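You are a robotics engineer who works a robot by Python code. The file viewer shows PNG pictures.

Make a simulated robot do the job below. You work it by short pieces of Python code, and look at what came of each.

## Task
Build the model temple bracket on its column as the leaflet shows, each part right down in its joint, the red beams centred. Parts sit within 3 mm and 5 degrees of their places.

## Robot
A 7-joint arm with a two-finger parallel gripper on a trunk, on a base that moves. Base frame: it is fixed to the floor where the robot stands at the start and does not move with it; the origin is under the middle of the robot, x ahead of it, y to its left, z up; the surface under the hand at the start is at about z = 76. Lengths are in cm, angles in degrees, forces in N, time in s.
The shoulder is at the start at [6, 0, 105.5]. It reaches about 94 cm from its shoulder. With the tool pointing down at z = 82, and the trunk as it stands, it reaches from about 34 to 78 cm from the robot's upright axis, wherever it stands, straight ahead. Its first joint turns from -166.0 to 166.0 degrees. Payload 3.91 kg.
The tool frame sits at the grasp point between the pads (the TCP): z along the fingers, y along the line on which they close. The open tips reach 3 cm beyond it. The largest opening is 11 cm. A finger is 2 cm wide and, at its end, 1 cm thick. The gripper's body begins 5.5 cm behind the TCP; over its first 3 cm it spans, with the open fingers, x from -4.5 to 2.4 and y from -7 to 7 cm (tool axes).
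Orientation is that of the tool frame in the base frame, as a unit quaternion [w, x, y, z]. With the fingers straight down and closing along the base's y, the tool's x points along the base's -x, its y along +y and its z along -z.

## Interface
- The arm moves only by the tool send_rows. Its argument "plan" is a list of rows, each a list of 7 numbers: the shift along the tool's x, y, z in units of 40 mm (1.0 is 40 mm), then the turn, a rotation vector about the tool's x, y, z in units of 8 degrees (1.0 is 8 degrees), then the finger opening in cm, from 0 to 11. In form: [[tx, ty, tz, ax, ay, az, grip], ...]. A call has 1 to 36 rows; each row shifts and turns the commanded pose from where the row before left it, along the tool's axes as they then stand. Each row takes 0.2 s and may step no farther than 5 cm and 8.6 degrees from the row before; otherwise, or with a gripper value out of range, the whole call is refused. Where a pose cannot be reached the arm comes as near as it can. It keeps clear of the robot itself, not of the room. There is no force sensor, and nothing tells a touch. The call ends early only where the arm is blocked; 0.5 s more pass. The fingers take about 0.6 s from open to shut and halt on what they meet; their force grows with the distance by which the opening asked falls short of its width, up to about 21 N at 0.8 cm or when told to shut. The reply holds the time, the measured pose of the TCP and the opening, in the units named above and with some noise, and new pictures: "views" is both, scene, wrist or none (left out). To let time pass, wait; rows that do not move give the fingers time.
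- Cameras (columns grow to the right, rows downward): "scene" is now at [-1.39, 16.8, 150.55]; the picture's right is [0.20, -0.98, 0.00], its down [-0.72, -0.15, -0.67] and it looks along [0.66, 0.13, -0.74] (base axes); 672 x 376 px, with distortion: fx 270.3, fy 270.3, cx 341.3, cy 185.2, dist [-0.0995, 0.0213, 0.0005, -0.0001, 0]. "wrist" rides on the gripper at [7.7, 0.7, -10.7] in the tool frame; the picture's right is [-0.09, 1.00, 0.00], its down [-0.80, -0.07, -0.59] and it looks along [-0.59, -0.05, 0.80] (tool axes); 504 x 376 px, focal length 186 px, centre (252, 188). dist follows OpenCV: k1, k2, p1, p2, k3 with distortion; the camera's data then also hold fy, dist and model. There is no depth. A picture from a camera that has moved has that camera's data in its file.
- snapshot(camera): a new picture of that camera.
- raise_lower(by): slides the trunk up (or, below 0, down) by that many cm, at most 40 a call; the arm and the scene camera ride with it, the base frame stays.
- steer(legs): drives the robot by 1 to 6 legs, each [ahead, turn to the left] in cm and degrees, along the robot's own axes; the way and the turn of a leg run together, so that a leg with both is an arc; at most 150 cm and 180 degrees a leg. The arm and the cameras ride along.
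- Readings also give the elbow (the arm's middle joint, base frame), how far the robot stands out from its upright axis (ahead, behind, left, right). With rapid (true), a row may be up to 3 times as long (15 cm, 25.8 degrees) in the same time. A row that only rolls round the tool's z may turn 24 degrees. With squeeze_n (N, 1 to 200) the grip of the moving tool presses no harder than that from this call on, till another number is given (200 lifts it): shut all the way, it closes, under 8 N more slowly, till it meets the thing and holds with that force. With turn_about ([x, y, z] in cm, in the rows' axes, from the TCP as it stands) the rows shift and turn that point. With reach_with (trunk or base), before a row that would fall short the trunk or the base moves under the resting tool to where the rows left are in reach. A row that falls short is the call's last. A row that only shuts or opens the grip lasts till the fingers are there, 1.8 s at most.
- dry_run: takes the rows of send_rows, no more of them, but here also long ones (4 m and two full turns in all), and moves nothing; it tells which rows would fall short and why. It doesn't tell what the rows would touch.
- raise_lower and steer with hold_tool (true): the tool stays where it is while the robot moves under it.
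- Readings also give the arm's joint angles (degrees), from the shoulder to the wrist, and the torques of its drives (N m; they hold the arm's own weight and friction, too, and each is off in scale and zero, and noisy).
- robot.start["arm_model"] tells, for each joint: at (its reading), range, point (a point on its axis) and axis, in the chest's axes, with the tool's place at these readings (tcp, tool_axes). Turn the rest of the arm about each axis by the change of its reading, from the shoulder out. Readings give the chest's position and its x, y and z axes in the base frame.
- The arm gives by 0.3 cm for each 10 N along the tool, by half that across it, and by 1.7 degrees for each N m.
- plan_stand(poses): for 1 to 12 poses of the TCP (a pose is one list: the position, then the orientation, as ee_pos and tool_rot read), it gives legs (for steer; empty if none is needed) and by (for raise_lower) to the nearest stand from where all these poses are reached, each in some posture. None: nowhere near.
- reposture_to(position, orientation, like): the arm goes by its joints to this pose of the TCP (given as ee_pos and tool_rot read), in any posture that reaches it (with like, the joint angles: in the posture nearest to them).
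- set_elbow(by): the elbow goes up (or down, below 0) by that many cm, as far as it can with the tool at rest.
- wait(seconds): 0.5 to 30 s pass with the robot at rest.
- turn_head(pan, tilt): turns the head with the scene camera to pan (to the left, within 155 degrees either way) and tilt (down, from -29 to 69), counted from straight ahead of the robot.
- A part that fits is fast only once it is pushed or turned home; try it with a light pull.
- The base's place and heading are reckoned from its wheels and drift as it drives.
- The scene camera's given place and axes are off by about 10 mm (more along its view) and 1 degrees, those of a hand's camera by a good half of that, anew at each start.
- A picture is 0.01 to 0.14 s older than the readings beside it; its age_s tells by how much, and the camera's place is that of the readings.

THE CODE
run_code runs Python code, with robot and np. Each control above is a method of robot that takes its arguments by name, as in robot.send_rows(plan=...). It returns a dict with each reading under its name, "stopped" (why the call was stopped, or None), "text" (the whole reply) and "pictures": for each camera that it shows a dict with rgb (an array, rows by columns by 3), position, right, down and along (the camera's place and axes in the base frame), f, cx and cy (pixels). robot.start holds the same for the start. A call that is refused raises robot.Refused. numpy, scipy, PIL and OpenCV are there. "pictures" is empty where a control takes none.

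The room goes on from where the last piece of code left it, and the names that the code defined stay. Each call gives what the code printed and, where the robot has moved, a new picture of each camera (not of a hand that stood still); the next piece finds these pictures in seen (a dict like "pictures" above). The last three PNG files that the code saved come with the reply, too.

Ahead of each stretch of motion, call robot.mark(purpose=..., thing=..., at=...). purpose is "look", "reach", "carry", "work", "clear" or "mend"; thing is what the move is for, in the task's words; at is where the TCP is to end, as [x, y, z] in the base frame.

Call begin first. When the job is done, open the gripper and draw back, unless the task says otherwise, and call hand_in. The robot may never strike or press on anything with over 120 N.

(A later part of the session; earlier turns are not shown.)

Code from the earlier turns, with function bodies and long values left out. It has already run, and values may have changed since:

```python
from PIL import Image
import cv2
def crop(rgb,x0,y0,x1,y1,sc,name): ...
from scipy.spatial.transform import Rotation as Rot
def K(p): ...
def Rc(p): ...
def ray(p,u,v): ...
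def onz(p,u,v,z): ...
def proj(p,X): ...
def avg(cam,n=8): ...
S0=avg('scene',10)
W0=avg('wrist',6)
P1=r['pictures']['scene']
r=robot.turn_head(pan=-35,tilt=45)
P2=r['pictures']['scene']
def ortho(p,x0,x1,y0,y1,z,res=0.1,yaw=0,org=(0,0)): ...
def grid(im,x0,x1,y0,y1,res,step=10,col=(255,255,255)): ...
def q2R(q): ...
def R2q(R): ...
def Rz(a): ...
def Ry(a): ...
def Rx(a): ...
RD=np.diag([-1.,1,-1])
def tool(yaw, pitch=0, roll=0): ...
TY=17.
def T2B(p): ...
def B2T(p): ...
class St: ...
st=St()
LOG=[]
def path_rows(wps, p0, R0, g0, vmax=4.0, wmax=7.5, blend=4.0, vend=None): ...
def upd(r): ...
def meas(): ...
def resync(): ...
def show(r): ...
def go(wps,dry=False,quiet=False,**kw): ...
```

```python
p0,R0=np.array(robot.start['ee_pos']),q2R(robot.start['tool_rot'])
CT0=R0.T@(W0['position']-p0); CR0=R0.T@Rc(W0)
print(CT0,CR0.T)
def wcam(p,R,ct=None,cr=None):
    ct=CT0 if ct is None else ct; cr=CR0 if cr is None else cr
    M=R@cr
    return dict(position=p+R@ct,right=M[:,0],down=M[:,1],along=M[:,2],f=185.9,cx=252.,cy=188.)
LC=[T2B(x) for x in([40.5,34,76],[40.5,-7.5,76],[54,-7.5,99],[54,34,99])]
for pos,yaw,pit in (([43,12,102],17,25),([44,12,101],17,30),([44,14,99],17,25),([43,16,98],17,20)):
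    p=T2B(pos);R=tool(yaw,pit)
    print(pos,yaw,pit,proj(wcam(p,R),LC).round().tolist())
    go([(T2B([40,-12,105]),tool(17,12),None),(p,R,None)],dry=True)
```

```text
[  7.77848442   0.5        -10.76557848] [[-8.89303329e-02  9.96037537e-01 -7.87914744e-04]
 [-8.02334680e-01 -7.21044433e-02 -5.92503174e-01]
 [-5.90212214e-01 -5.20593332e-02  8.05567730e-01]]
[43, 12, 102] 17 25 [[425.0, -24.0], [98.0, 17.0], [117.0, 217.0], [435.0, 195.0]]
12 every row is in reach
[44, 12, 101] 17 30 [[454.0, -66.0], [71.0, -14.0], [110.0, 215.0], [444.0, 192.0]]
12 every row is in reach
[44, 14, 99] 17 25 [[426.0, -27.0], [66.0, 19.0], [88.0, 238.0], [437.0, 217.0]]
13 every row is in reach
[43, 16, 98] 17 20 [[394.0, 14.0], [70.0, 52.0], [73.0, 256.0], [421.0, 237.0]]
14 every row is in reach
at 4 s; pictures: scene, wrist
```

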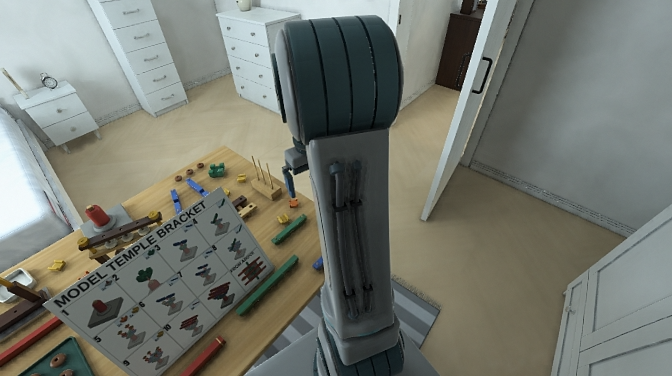

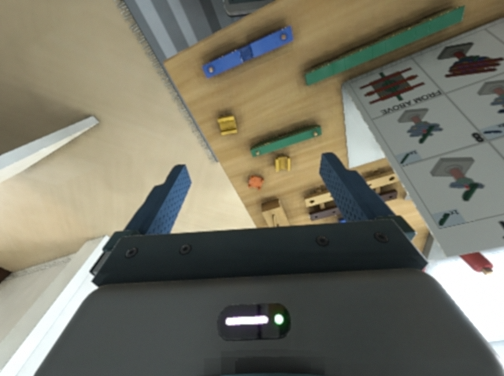

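```python
tp=T2B([43.5,14,100])
robot.mark(purpose='look',thing='leaflet',at=list(tp))
r=go([(T2B([40,-12,105]),tool(17,12),None),(tp,tool(17,22),None)])
def avg(cam,n=6):
    rs=[robot.snapshot(camera=cam) for i in range(n)]
    ps=[r['pictures'][cam] for r in rs]
    p=dict(ps[-1]); p['rgb']=np.mean([q['rgb'].astype(float) for q in ps],0).round().astype(np.uint8)
    for k in('position','right','down','along'): p[k]=np.mean([q[k] for q in ps],0)
    p['rs']=[{k:v for k,v in r.items() if k!='pictures'} for r in rs]; p['allpos']=[q['position'] for q in ps]
    return p
W1=avg('wrist',8)
print(W1['rs'][0]); print(W1['allpos'])
im=np.rot90(W1['rgb'],2).copy()
crop(im,50,130,270,376,6,'a.png'); crop(im,240,130,460,376,6,'b.png')
```

```text
t 7.3 stop None p [ 37.72  26.   100.  ] err [ 0.21 -0.11  0.  ] rot err [-0.11 -0.16 -0.04] grip 11.0 J [-19.8, 9.9, 24.3, 130.4, -32.8, 24.7, 54.2] tq [-0.62, -10.08, -0.32, -7.29, -0.3, -0.26, -0.09]
{'stopped': None, 'text': 'taken', 'taken': ''}
[array([ 26.77,  23.27, 107.02]), array([ 26.77,  23.27, 107.02]), array([ 26.77,  23.27, 107.02]), array([ 26.77,  23.27, 107.02]), array([ 26.77,  23.27, 107.02]), array([ 26.77,  23.27, 107.02]), array([ 26.77,  23.27, 107.02]), array([ 26.77,  23.27, 107.02])]
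at 7 s; pictures: scene, wrist, a.png, b.png
```

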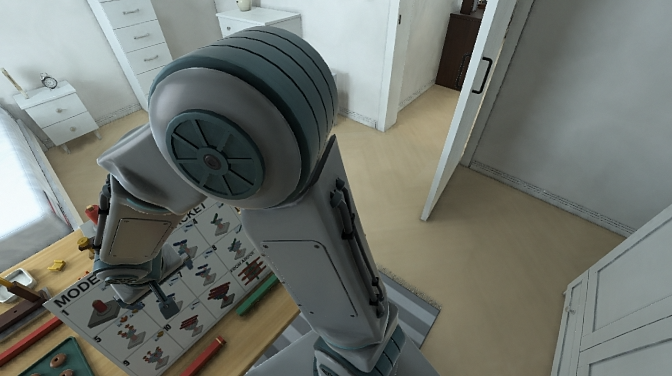

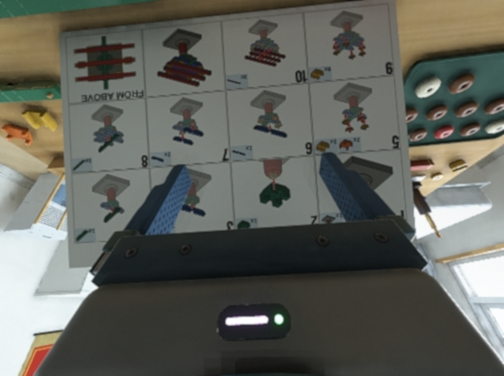

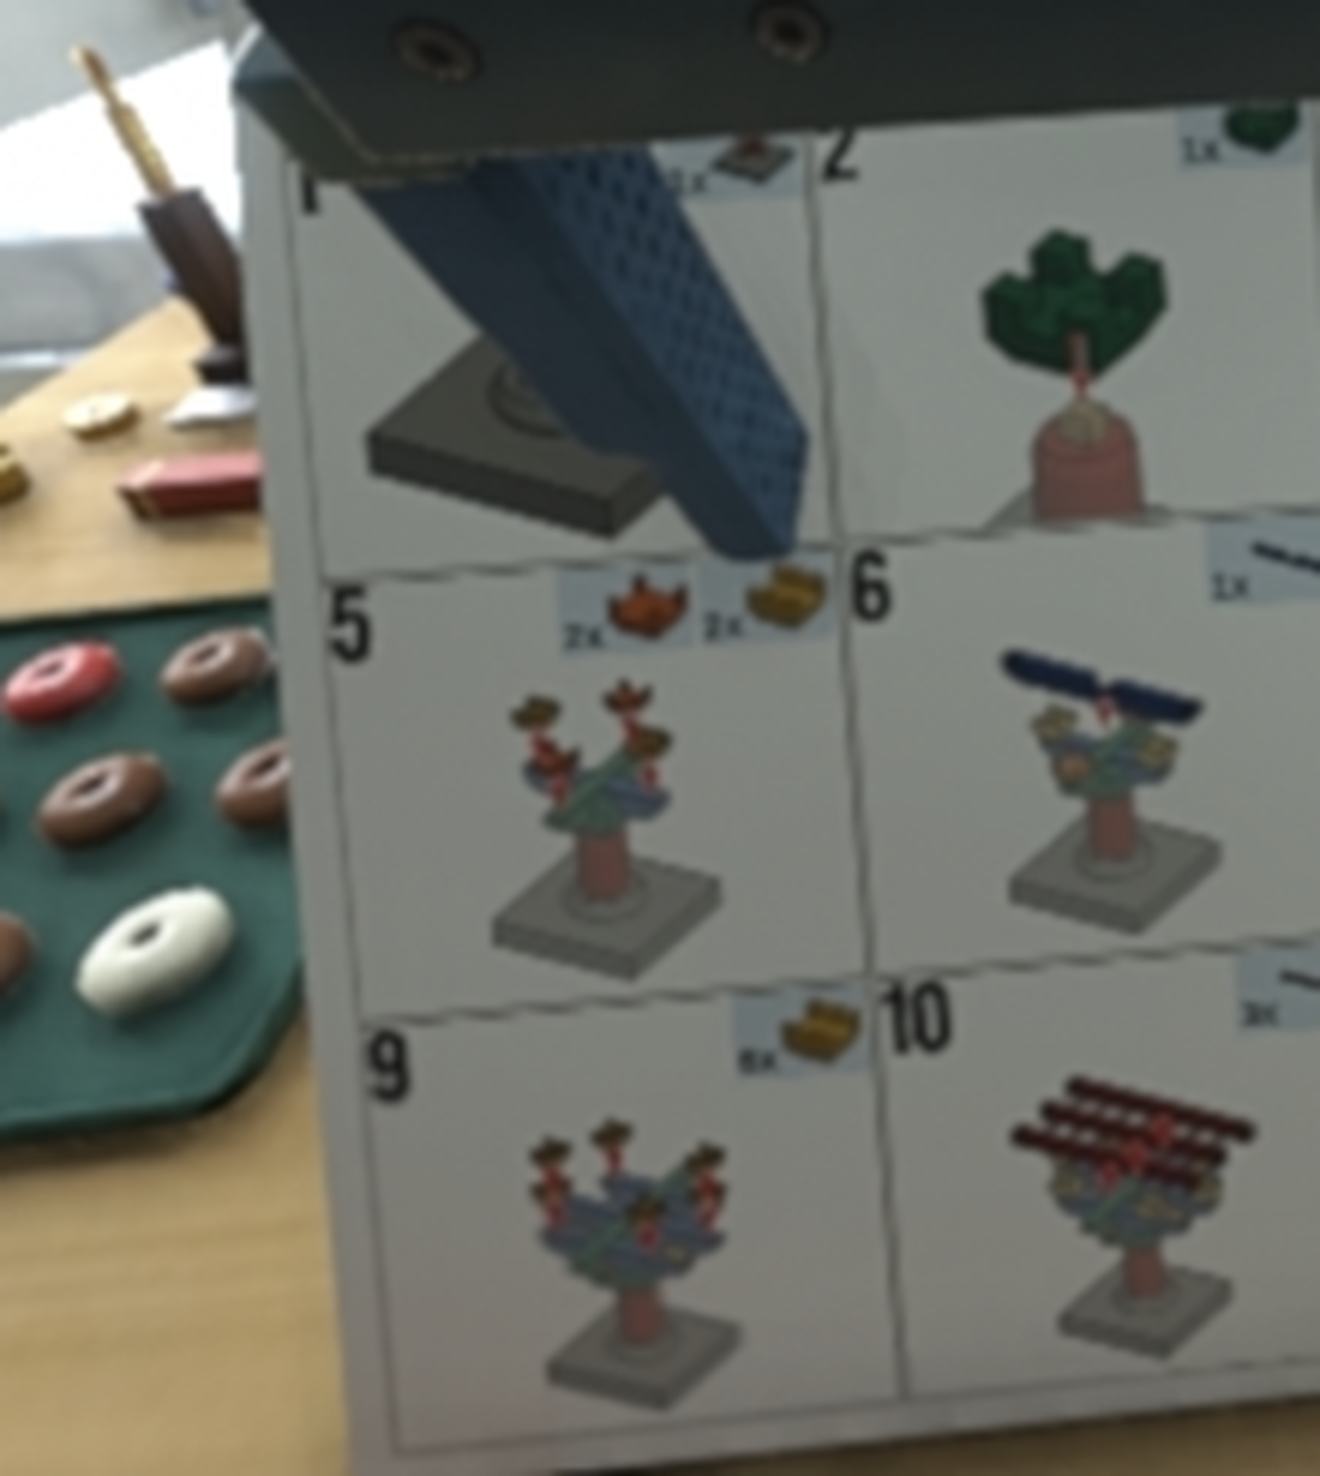

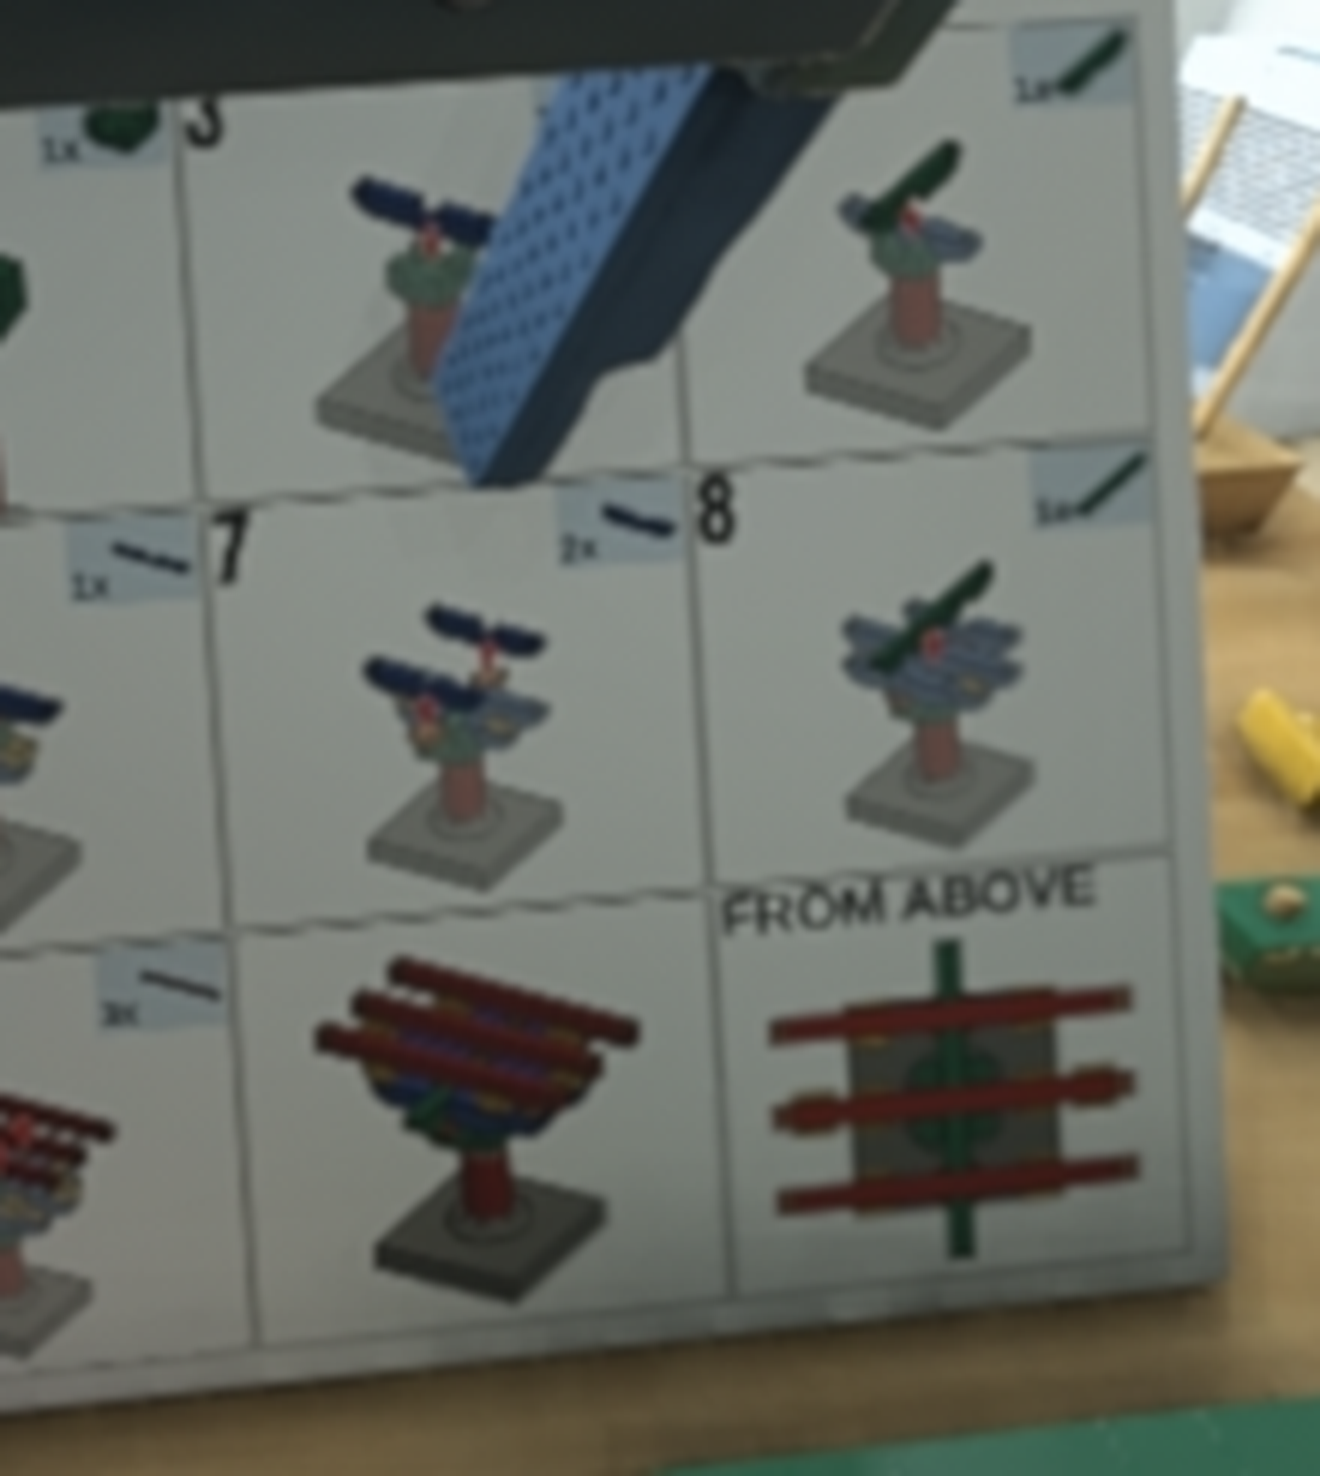

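```python
print(st.R.T@(W1['position']-st.p), meas()[1].T@(W1['position']-meas()[0]))
print((st.R.T@Rc(W1)).T)
robot.mark(purpose='reach',thing='green cap block',at=list(T2B([92,-22,80])))
r=go([(T2B([40,-5,107]),tool(10,8),None),([42,-6,108],tool(0,0),None)])
r=robot.turn_head(pan=-20,tilt=69); upd(r); P3=r['pictures']['scene']
print(r['text'])
Image.fromarray(P3['rgb']).resize((1344,752),Image.LANCZOS).save('a.png')
W2=avg('wrist',6)
print(st.R.T@(W2['position']-st.p), meas()[1].T@(W2['position']-meas()[0]))
print((st.R.T@Rc(W2)).T)
```

```text
[  7.65850898   0.42642114 -10.66555237] [  7.79667876   0.56353002 -10.74848986]
[[-0.08615035  0.99627968  0.00221798]
 [-0.80004037 -0.06785407 -0.59609667]
 [-0.5937285  -0.05312842  0.80290961]]
t 9.9 stop None p [ 41.9   -6.   107.97] err [-0.1   0.   -0.03] rot err [-0.23  0.11  0.23] grip 11.0 J [9.6, 4.7, 0.8, 117.7, -0.4, 58.5, -8.8] tq [-0.68, -10.39, -1.09, -7.66, -0.25, -0.05, -0.02]
time_s: 11.1
ee_pos: [42.02, -6.1, 107.97]
tool_rot: [-0.001, -0.002, 1.0, -0.002]
grip_width: 11.0
joint angles: [9.6, 4.7, 0.9, 117.7, -0.5, 58.4, -8.7]
joint torques: [-0.89, -10.4, -0.83, -7.76, -0.22, 0.01, 0.03]
elbow: [12.71, -1.33, 143.18]
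trunk travel left (down, up): [-50.0, 11.0]
robot x, y, heading: [0.16, 0.03, -0.2]
stands out: [46.9, 25.4, 25.8, 25.8]
chest position: [-1.68, -0.01, 105.81]
chest axes: [[0.9999, 0.0, 0.0158], [0.0, 1.0, -0.0001], [-0.0158, 0.0001, 0.9999]]
head pan, tilt: [-20.1, 68.6]
[  7.69   0.65 -10.77] [  7.72861213   0.73770215 -10.78753679]
[[-0.08319793  0.99652056  0.0049869 ]
 [-0.80099522 -0.063895   -0.59525128]
 [-0.5928615  -0.05351816  0.80352414]]
at 11 s; pictures: scene, wrist, a.png
```

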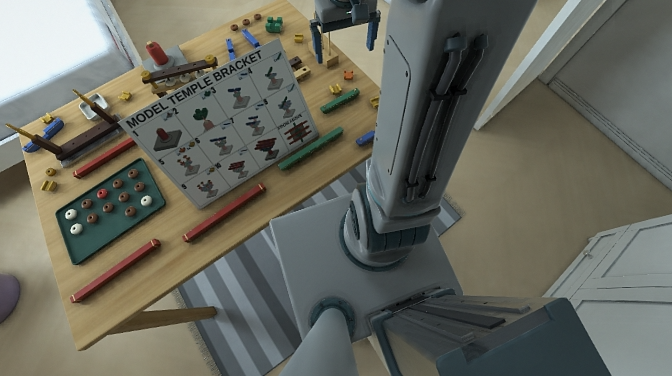

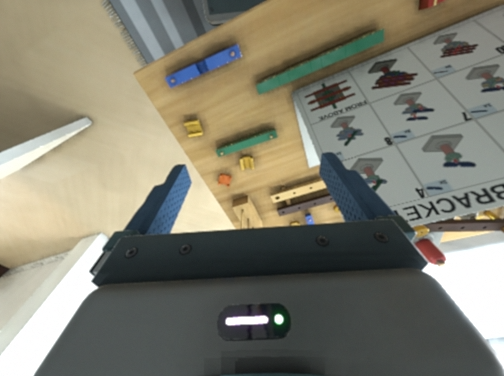

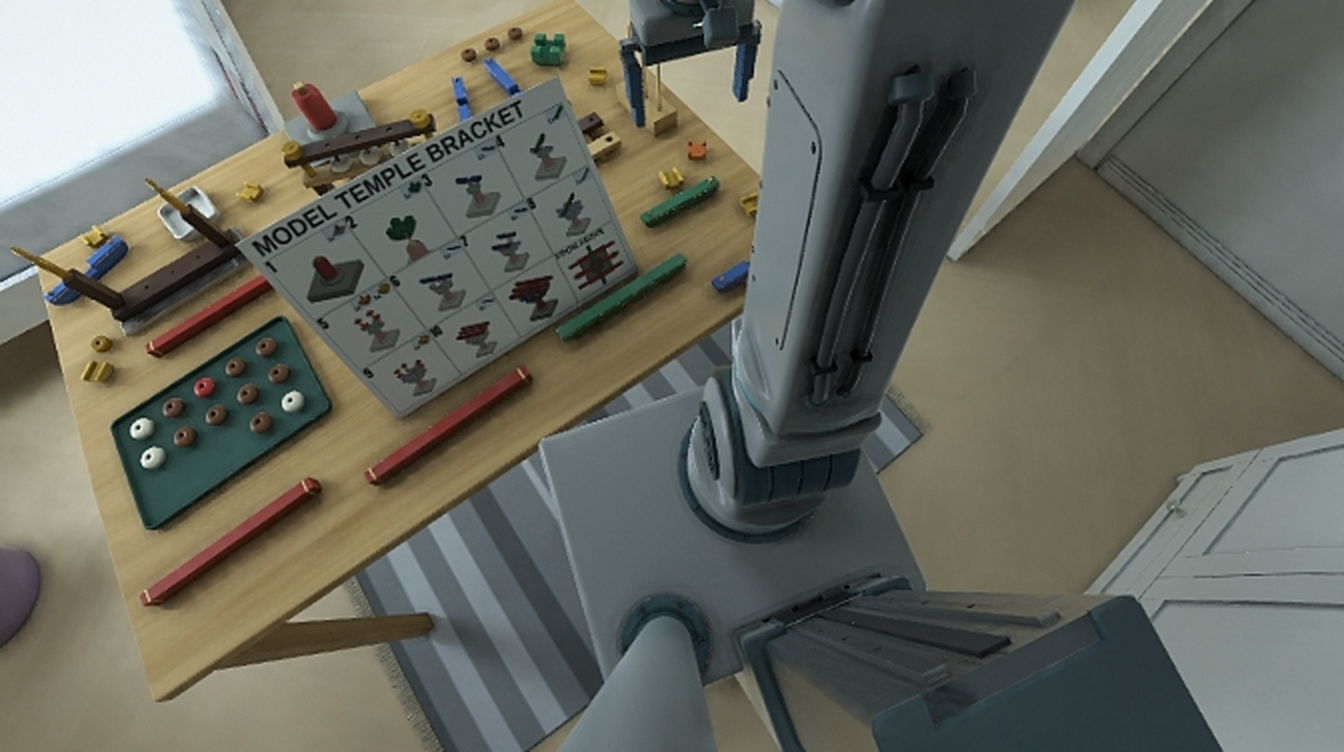

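```python
def tri(obs):
    A=np.zeros((3,3));b=np.zeros(3)
    for p,u,v in obs:
        r=ray(p,u,v);M=np.eye(3)-np.outer(r,r);A+=M;b+=M@np.array(p['position'])
    return np.linalg.solve(A,b)
for z in (84,88,89.4):
    print(z,onz(S0,325,315,z).round(1),onz(P3,272,219,z).round(1),onz(P3,376,236,z).round(1),onz(P3,462,291,z).round(1),onz(P3,350,343,z).round(1))
for z in (20,30,40): print(z,onz(W2,206,20,z).round(1),onz(W0,229,15,z).round(1))
crop(W2['rgb'],90,0,330,120,6,'a.png')
```

```text
84 [16.6 24.2 84. ] [17.9 23.3 84. ] [ 5.4  1.  84. ] [-13.2 -12.5  84. ] [-14.1  14.9  84. ]
88 [15.5 23.8 88. ] [16.5 22.6 88. ] [ 4.8  1.7 88. ] [-12.7 -10.9  88. ] [-13.4  14.8  88. ]
89.4 [15.2 23.6 89.4] [16.1 22.4 89.4] [ 4.5  2.  89.4] [-12.5 -10.4  89.4] [-13.2  14.7  89.4]
20 [ 23.1 -23.2  20. ] [ 24.1 -21.3  20. ]
30 [ 24.3 -21.4  30. ] [ 25.3 -20.6  30. ]
40 [ 25.4 -19.6  40. ] [ 26.5 -19.8  40. ]
at 11 s; pictures: a.png
```

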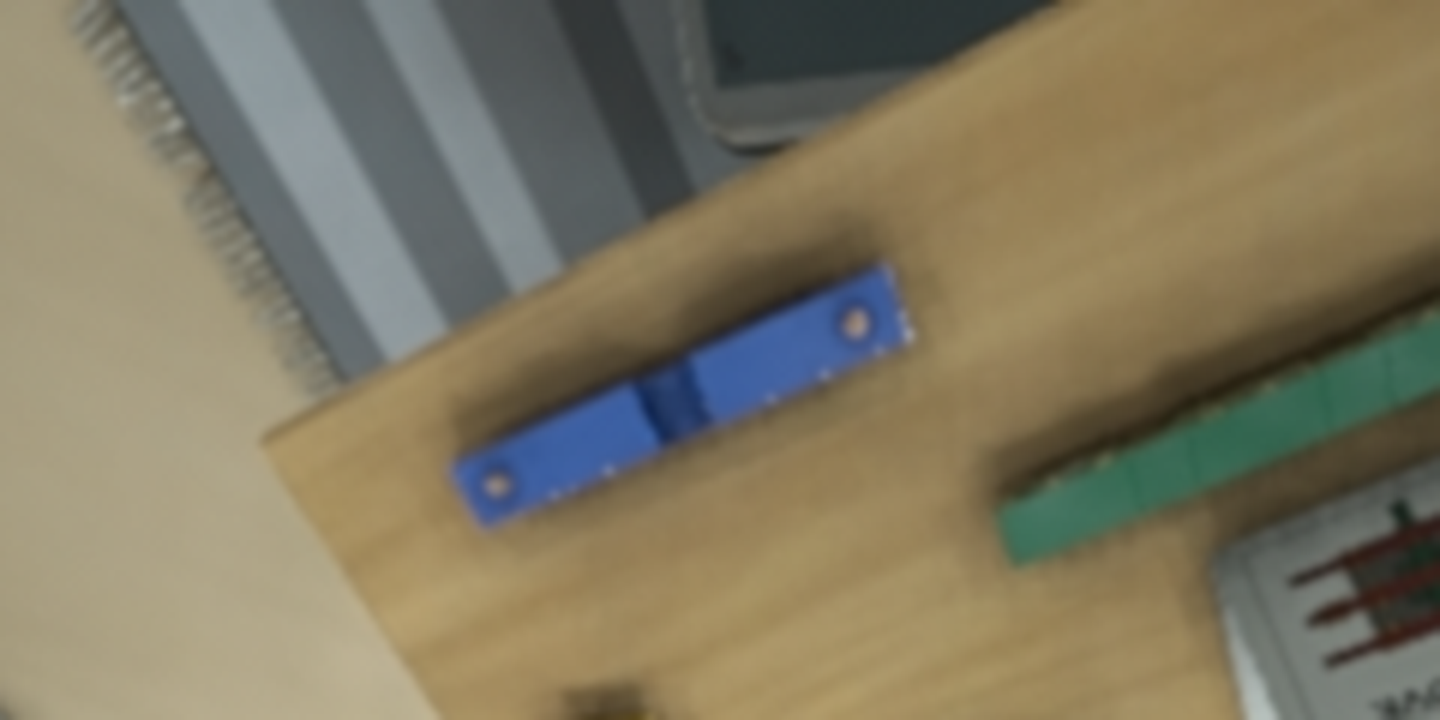

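```python
print(seen['wrist']['position'],W2['position'],seen['wrist']['along'],W2['along'])
robot.mark(purpose='reach',thing='green cap block',at=list(T2B([92,-22,80])))
def base(r=None):
    x,y,h=(r or st.r)['robot x, y, heading']; p=B2T([x,y,0]); return np.array([p[0],p[1],h-TY])
r=robot.steer(legs=[[0,-80],[35,0],[np.radians(97)*30,97],[35,0]]); upd(r); resync()
print(r['text'],base())
r=robot.turn_head(pan=65,tilt=50); upd(r)
S1=avg('scene',6)
Image.fromarray(S1['rgb']).resize((1680,940),Image.LANCZOS).save('a.png')
Image.fromarray(grid(ortho(S1,20,115,-45,90,77,0.1,yaw=17),20,115,-45,90,0.1)).save('b.png')
```

```text
[ 34.31  -5.35 118.77] [ 34.31  -5.35 118.77] [ 0.5928 -0.0535 -0.8035] [ 0.5928 -0.0535 -0.8035]
time_s: 23.3
ee_pos: [119.58, -40.79, 108.01]
tool_rot: [-0.001, -0.151, 0.989, 0.003]
grip_width: 11.0
joint angles: [8.3, 0.6, 1.9, 120.9, -1.0, 58.3, -6.1]
joint torques: [-0.88, -9.12, -0.42, -8.0, -0.21, 0.03, -0.14]
elbow: [87.59, -44.5, 143.57]
trunk travel left (down, up): [-50.0, 11.0]
robot x, y, heading: [77.82, -46.96, 17.5]
stands out: [46.7, 25.7, 25.8, 26.1]
chest position: [78.25, -48.94, 105.76]
chest axes: [[0.9556, 0.2947, -0.0017], [-0.2946, 0.9554, 0.0203], [0.0076, -0.0189, 0.9998]]
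head pan, tilt: [-20.1, 68.6]
cut short: leg 3 [ 60.68986086 -67.6604374    0.5       ]
at 25 s; pictures: scene, wrist, a.png, b.png
```

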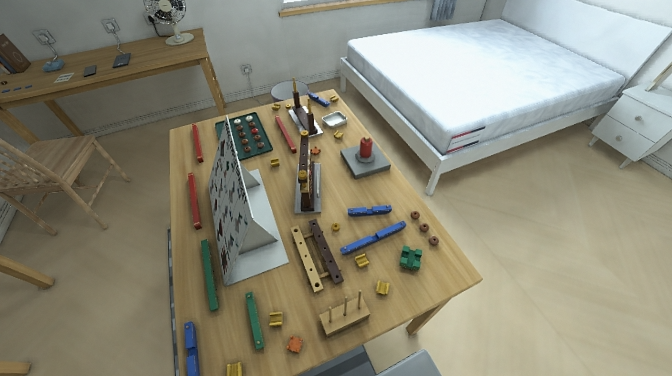

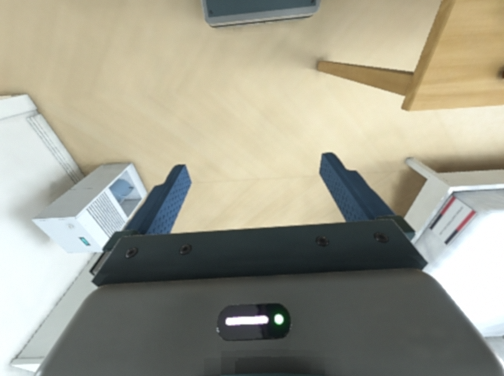

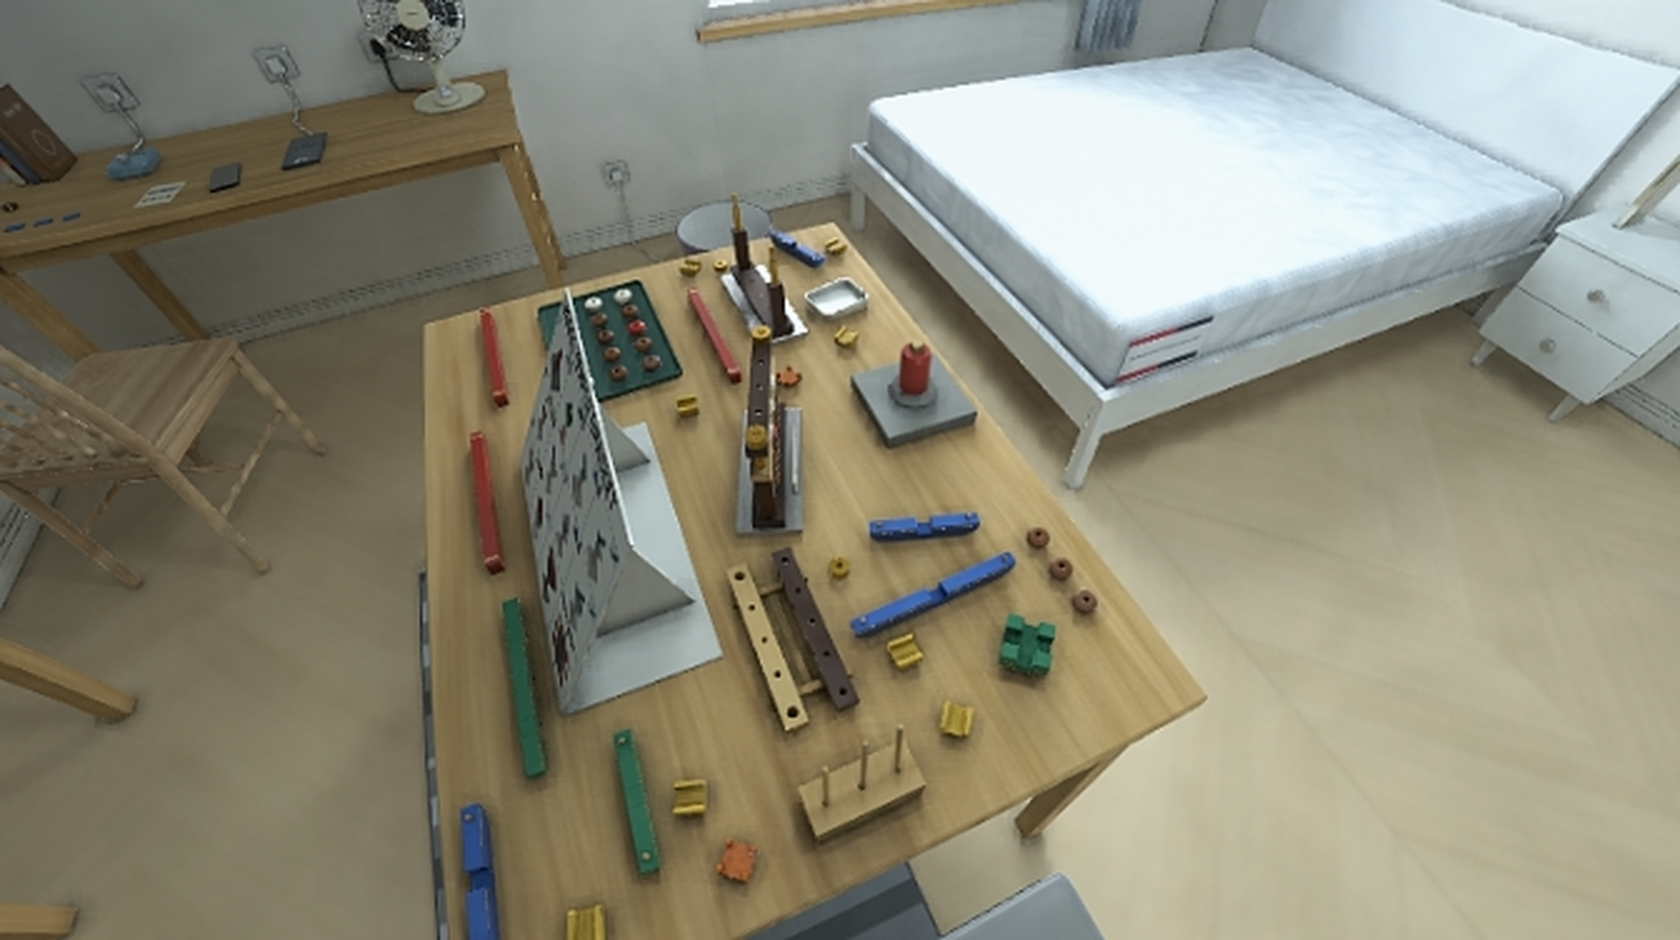

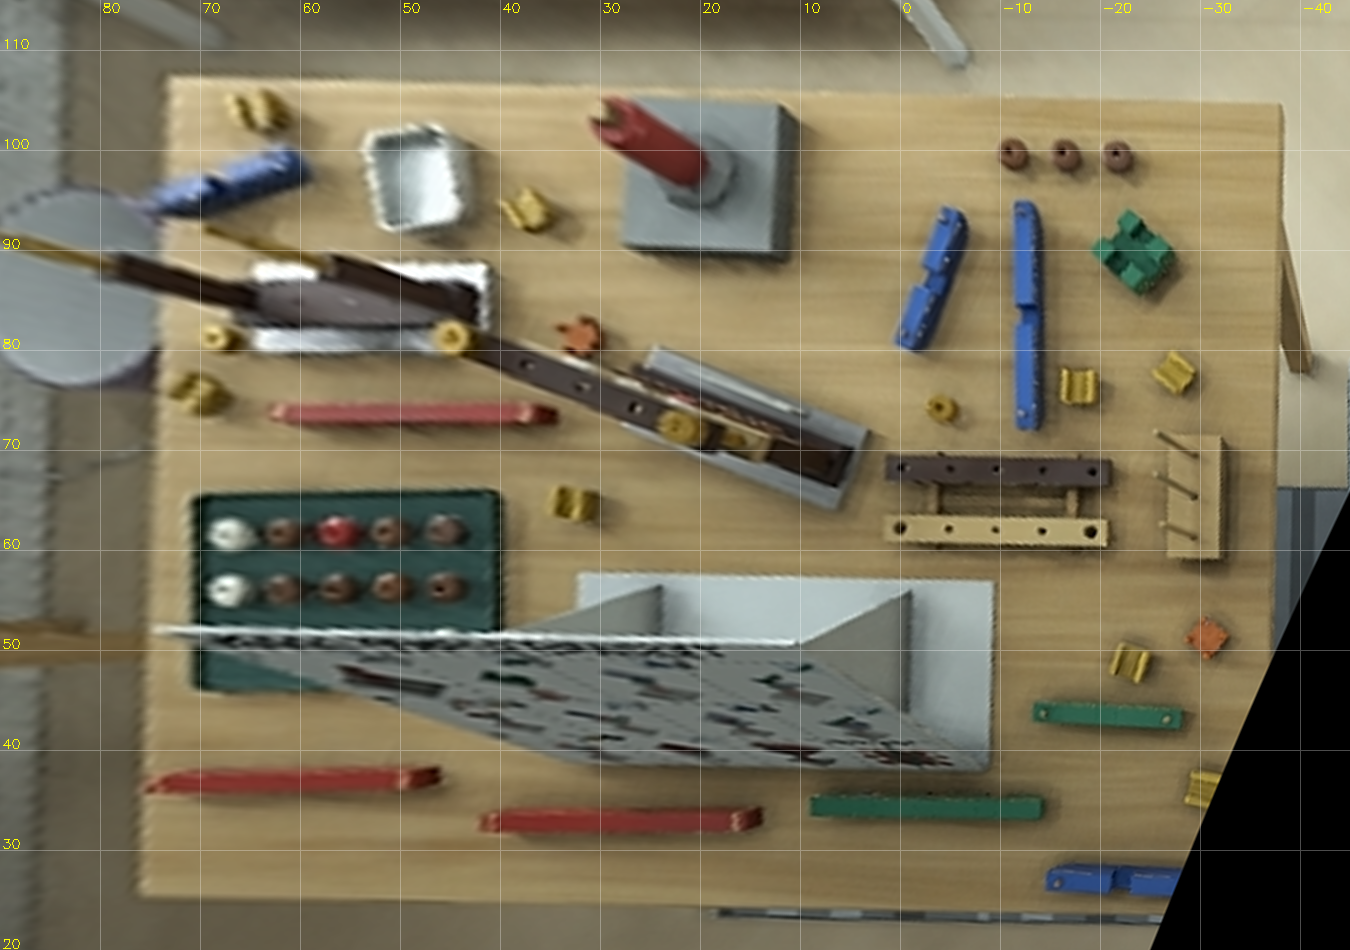

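```python
print(LOG[-2]['stopped'],LOG[-2].keys())
for n,(u,v,z) in dict(bedleg=(1073,487,0),bedleg_far=(858,228,0),tleg=(1028,838,0),tcorner=(1207,698,76),tcornerFar=(833,224,76),tfront=(425,325,76),night=(1555,420,0),rug=(910,865,0)).items():
    print(n,B2T(onz(S1,u/2.5,v/2.5,z)).round(1))
W3=avg('wrist',4)
for n,(u,v,z) in dict(tleg=(320,66,0),tcorner=(403,109,76),bedleg=(409,161,0),basefr=(210,26,25),basefl=(316,14,25),purif=(128,163,0)).items():
    print(n,B2T(onz(W3,u,v,z)).round(1))
crop(S1['rgb'],310,190,450,300,10,'a.png')
crop(S1['rgb'],170,230,320,376,9,'b.png')
crop(S1['rgb'],260,75,400,185,10,'c.png')
```

```text
None dict_keys(['stopped', 'time_s', 'ee_pos', 'tool_rot', 'grip_width', 'joint angles', 'joint torques', 'elbow', 'trunk travel left (down, up)', 'robot x, y, heading', 'stands out', 'chest position', 'chest axes', 'head pan, tilt', 'cut short'])
bedleg [162.9  35.2   0. ]
bedleg_far [167.  188.1   0. ]
tleg [ 99.8 -35.6   0. ]
tcorner [105.2 -38.1  76. ]
tcornerFar [107.7  73.5  76. ]
tfront [25.3 77.  76. ]
night [332.1 -14.3   0. ]
rug [ 75.9 -29.5   0. ]
tleg [104.1 -37.4   0. ]
tcorner [107.6 -41.4  76. ]
bedleg [167.   33.8  -0. ]
basefr [ 85.8 -88.5  25. ]
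basefl [ 85.7 -48.7  25. ]
purif [ 152.3 -167.4    0. ]
at 25 s; pictures: a.png, b.png, c.png
```

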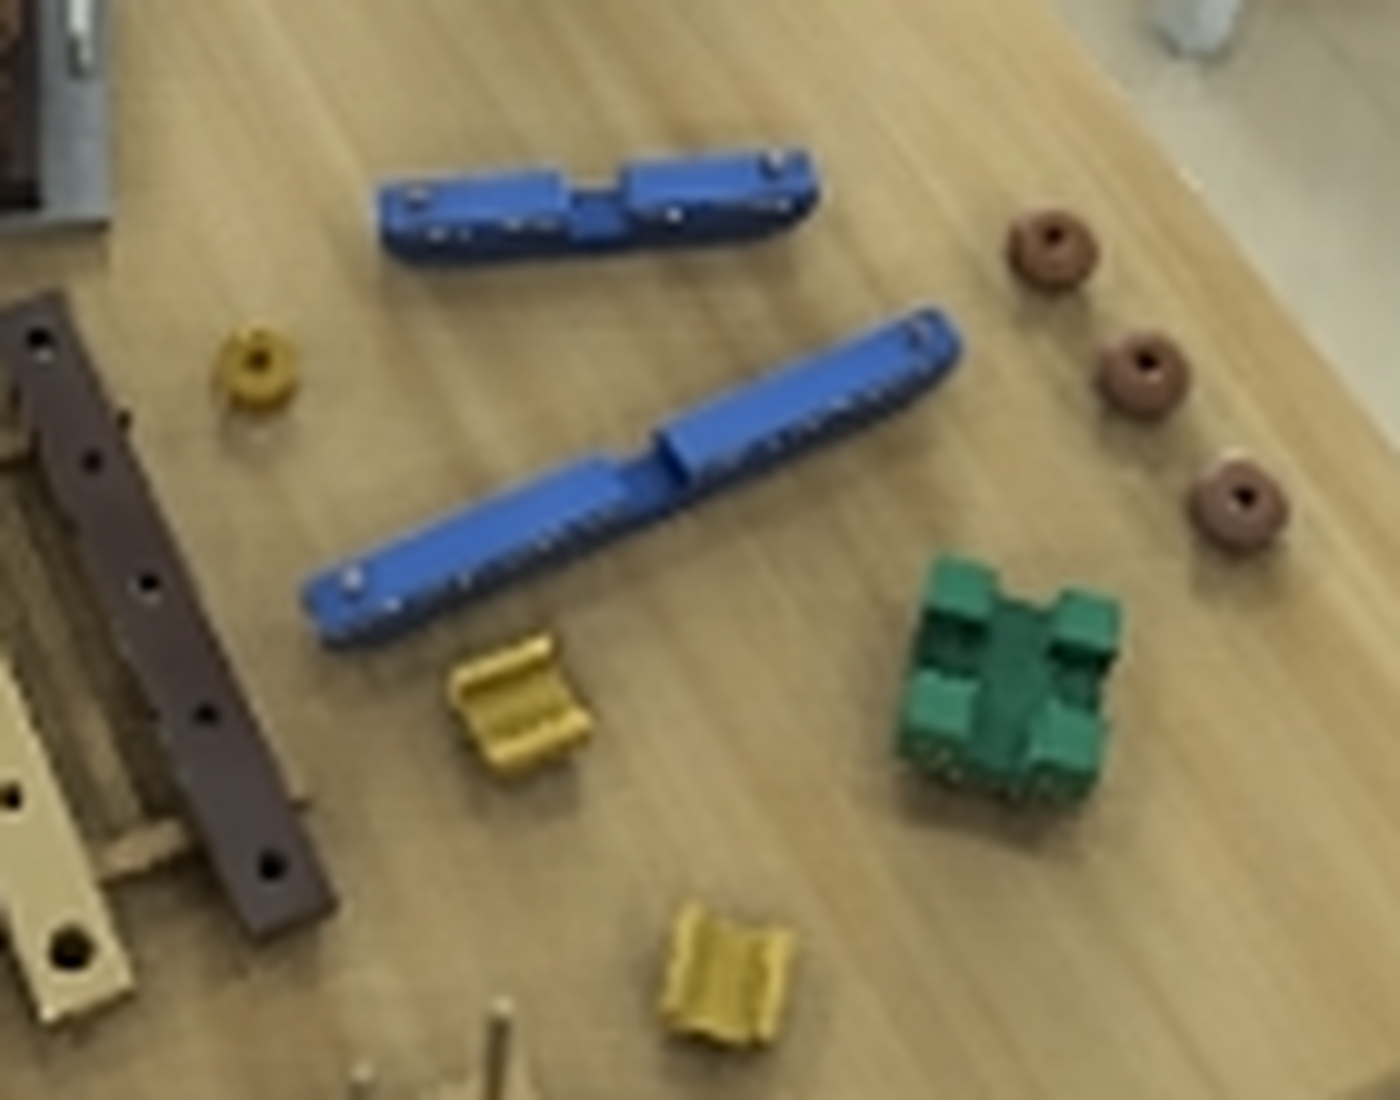

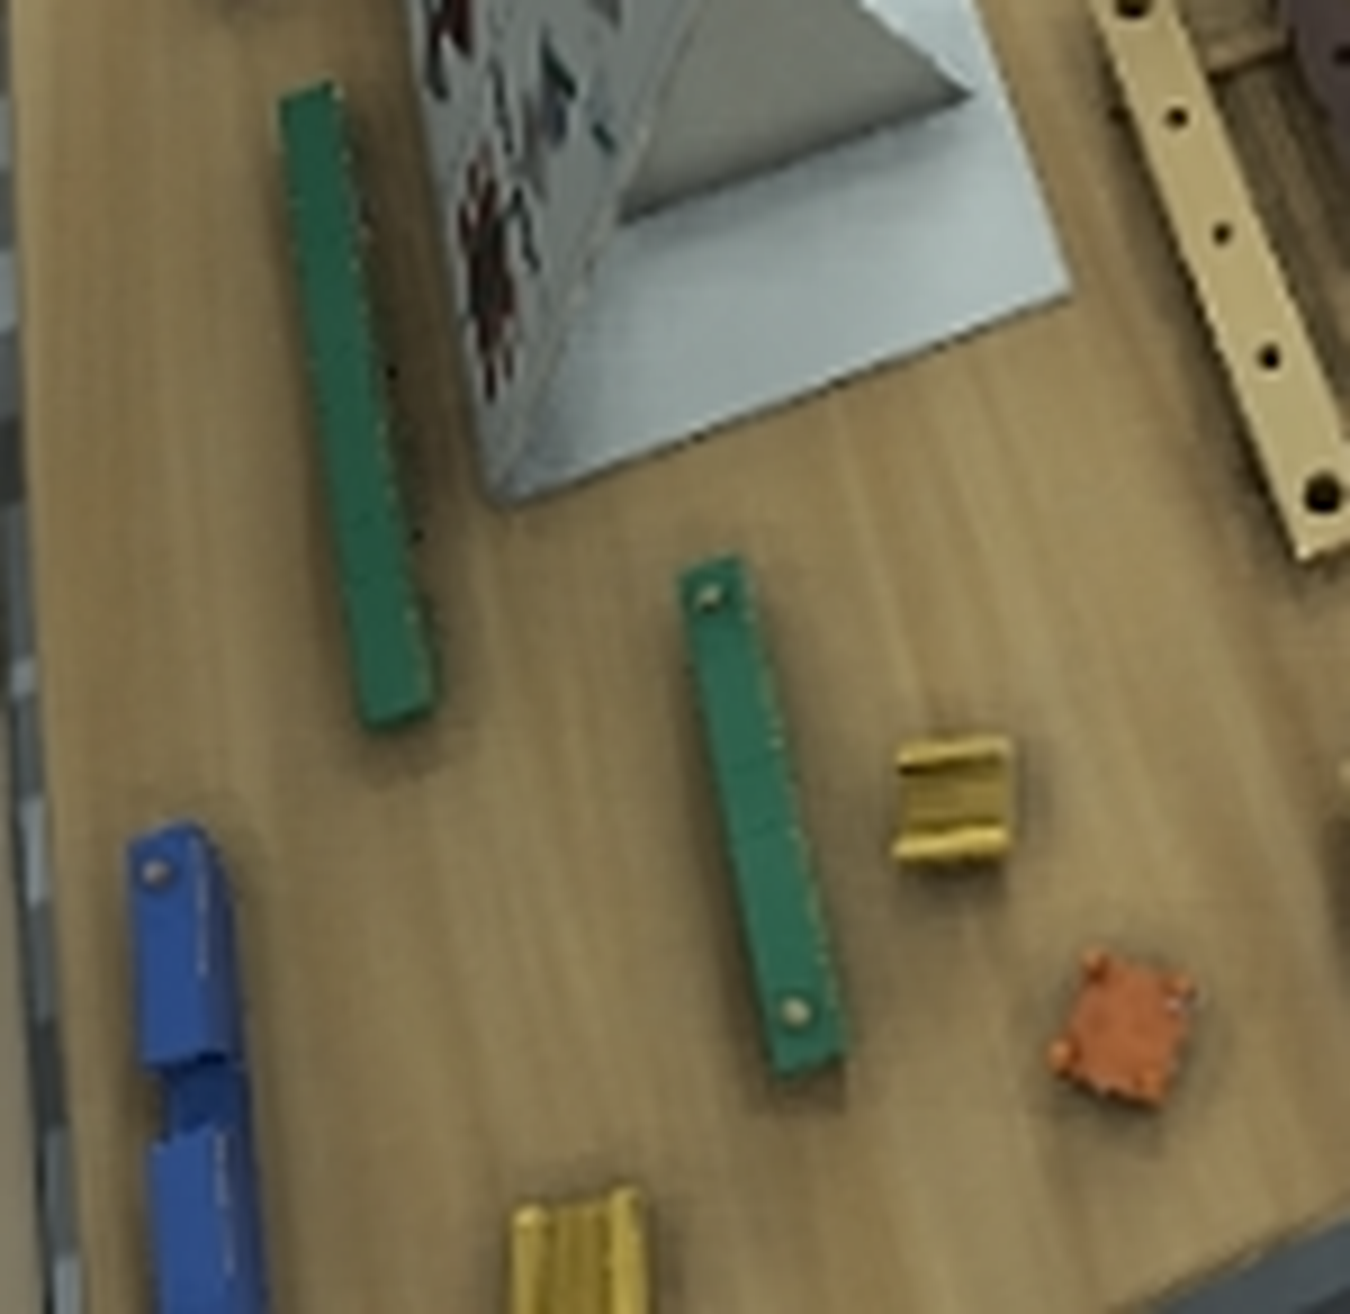

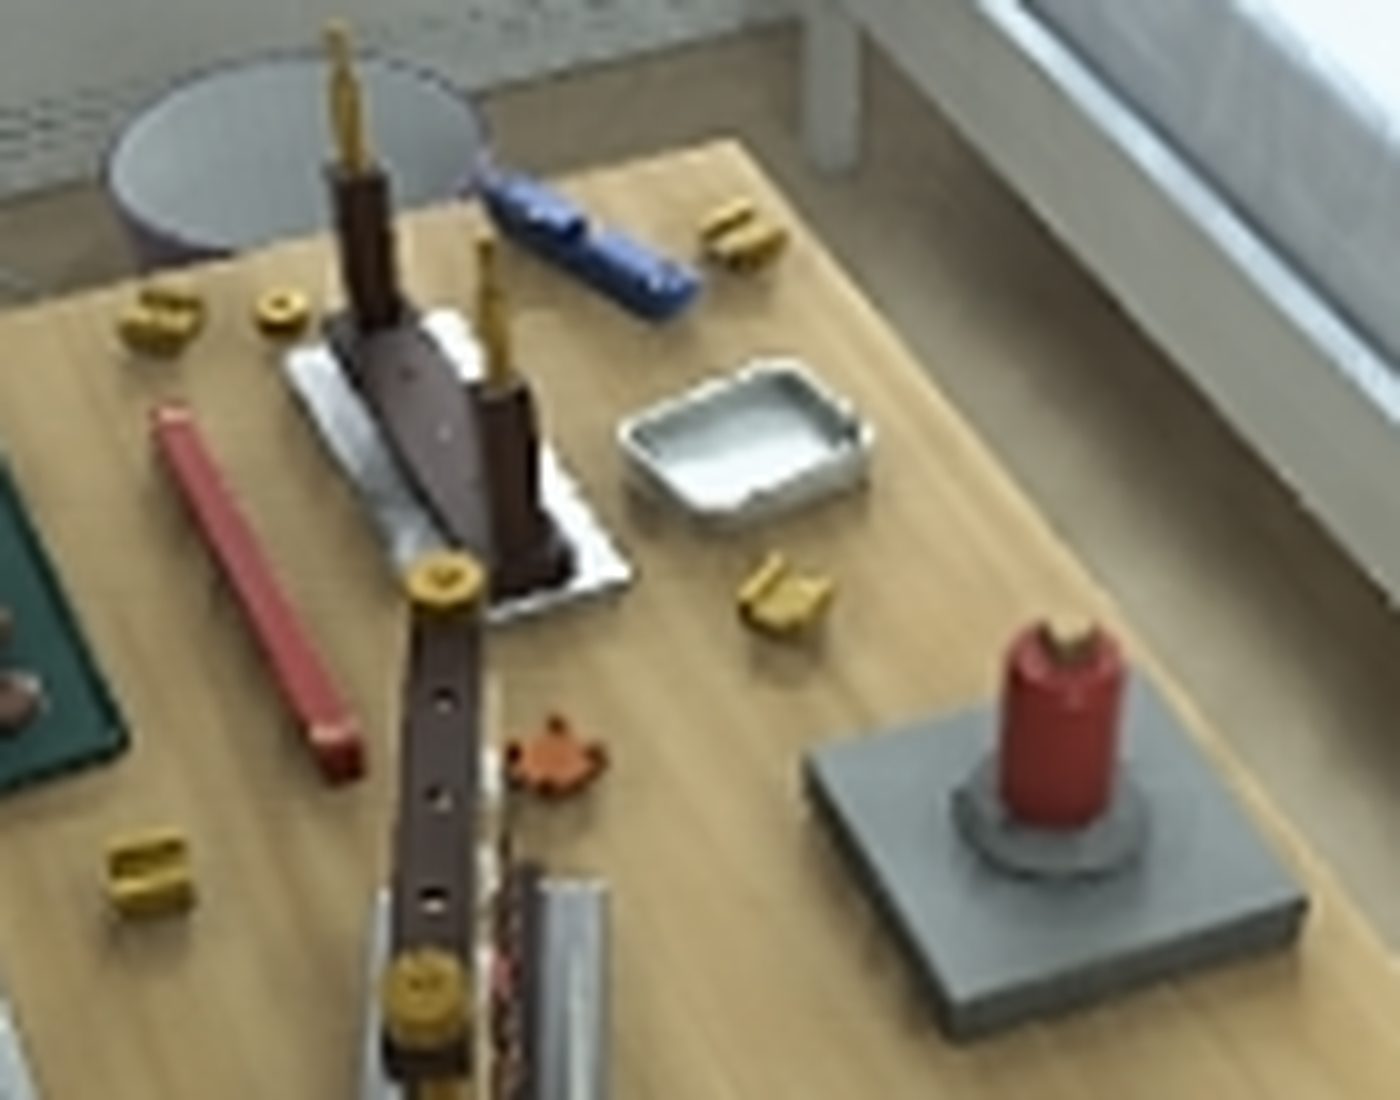

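```python
robot.mark(purpose='reach',thing='green cap block',at=list(T2B([90,-24,80])))
r=robot.steer(legs=[[52,0],[np.radians(89.5)*22,89.5],[30,0]]); upd(r); resync()
print(r['text'],base())
r=robot.turn_head(pan=62,tilt=56); upd(r)
S2=avg('scene',6); W4=avg('wrist',4)
Image.fromarray(S2['rgb']).resize((1680,940),Image.LANCZOS).save('a.png')
Image.fromarray(grid(ortho(S2,20,115,-45,90,77,0.1,yaw=17),20,115,-45,90,0.1)).save('b.png')
```

```text
time_s: 34.0
ee_pos: [128.2, 65.09, 107.77]
tool_rot: [0.001, 0.798, -0.602, 0.0]
grip_width: 11.0
joint angles: [10.0, 1.6, 0.5, 119.9, 0.1, 58.7, -9.8]
joint torques: [-0.97, -9.26, -0.94, -8.15, -0.14, -0.03, 0.01]
elbow: [131.31, 33.57, 143.5]
trunk travel left (down, up): [-50.0, 11.0]
robot x, y, heading: [133.97, 22.68, 105.9]
stands out: [47.1, 25.0, 27.6, 25.8]
chest position: [133.71, 22.91, 105.45]
chest axes: [[-0.2716, 0.9624, -0.0002], [-0.9624, -0.2716, -0.0001], [-0.0001, 0.0002, 1.0]]
head pan, tilt: [64.9, 50.0]
cut short: leg 2 [134.74713842 -17.48004542  88.9       ]
at 35 s; pictures: scene, wrist, a.png, b.png
```

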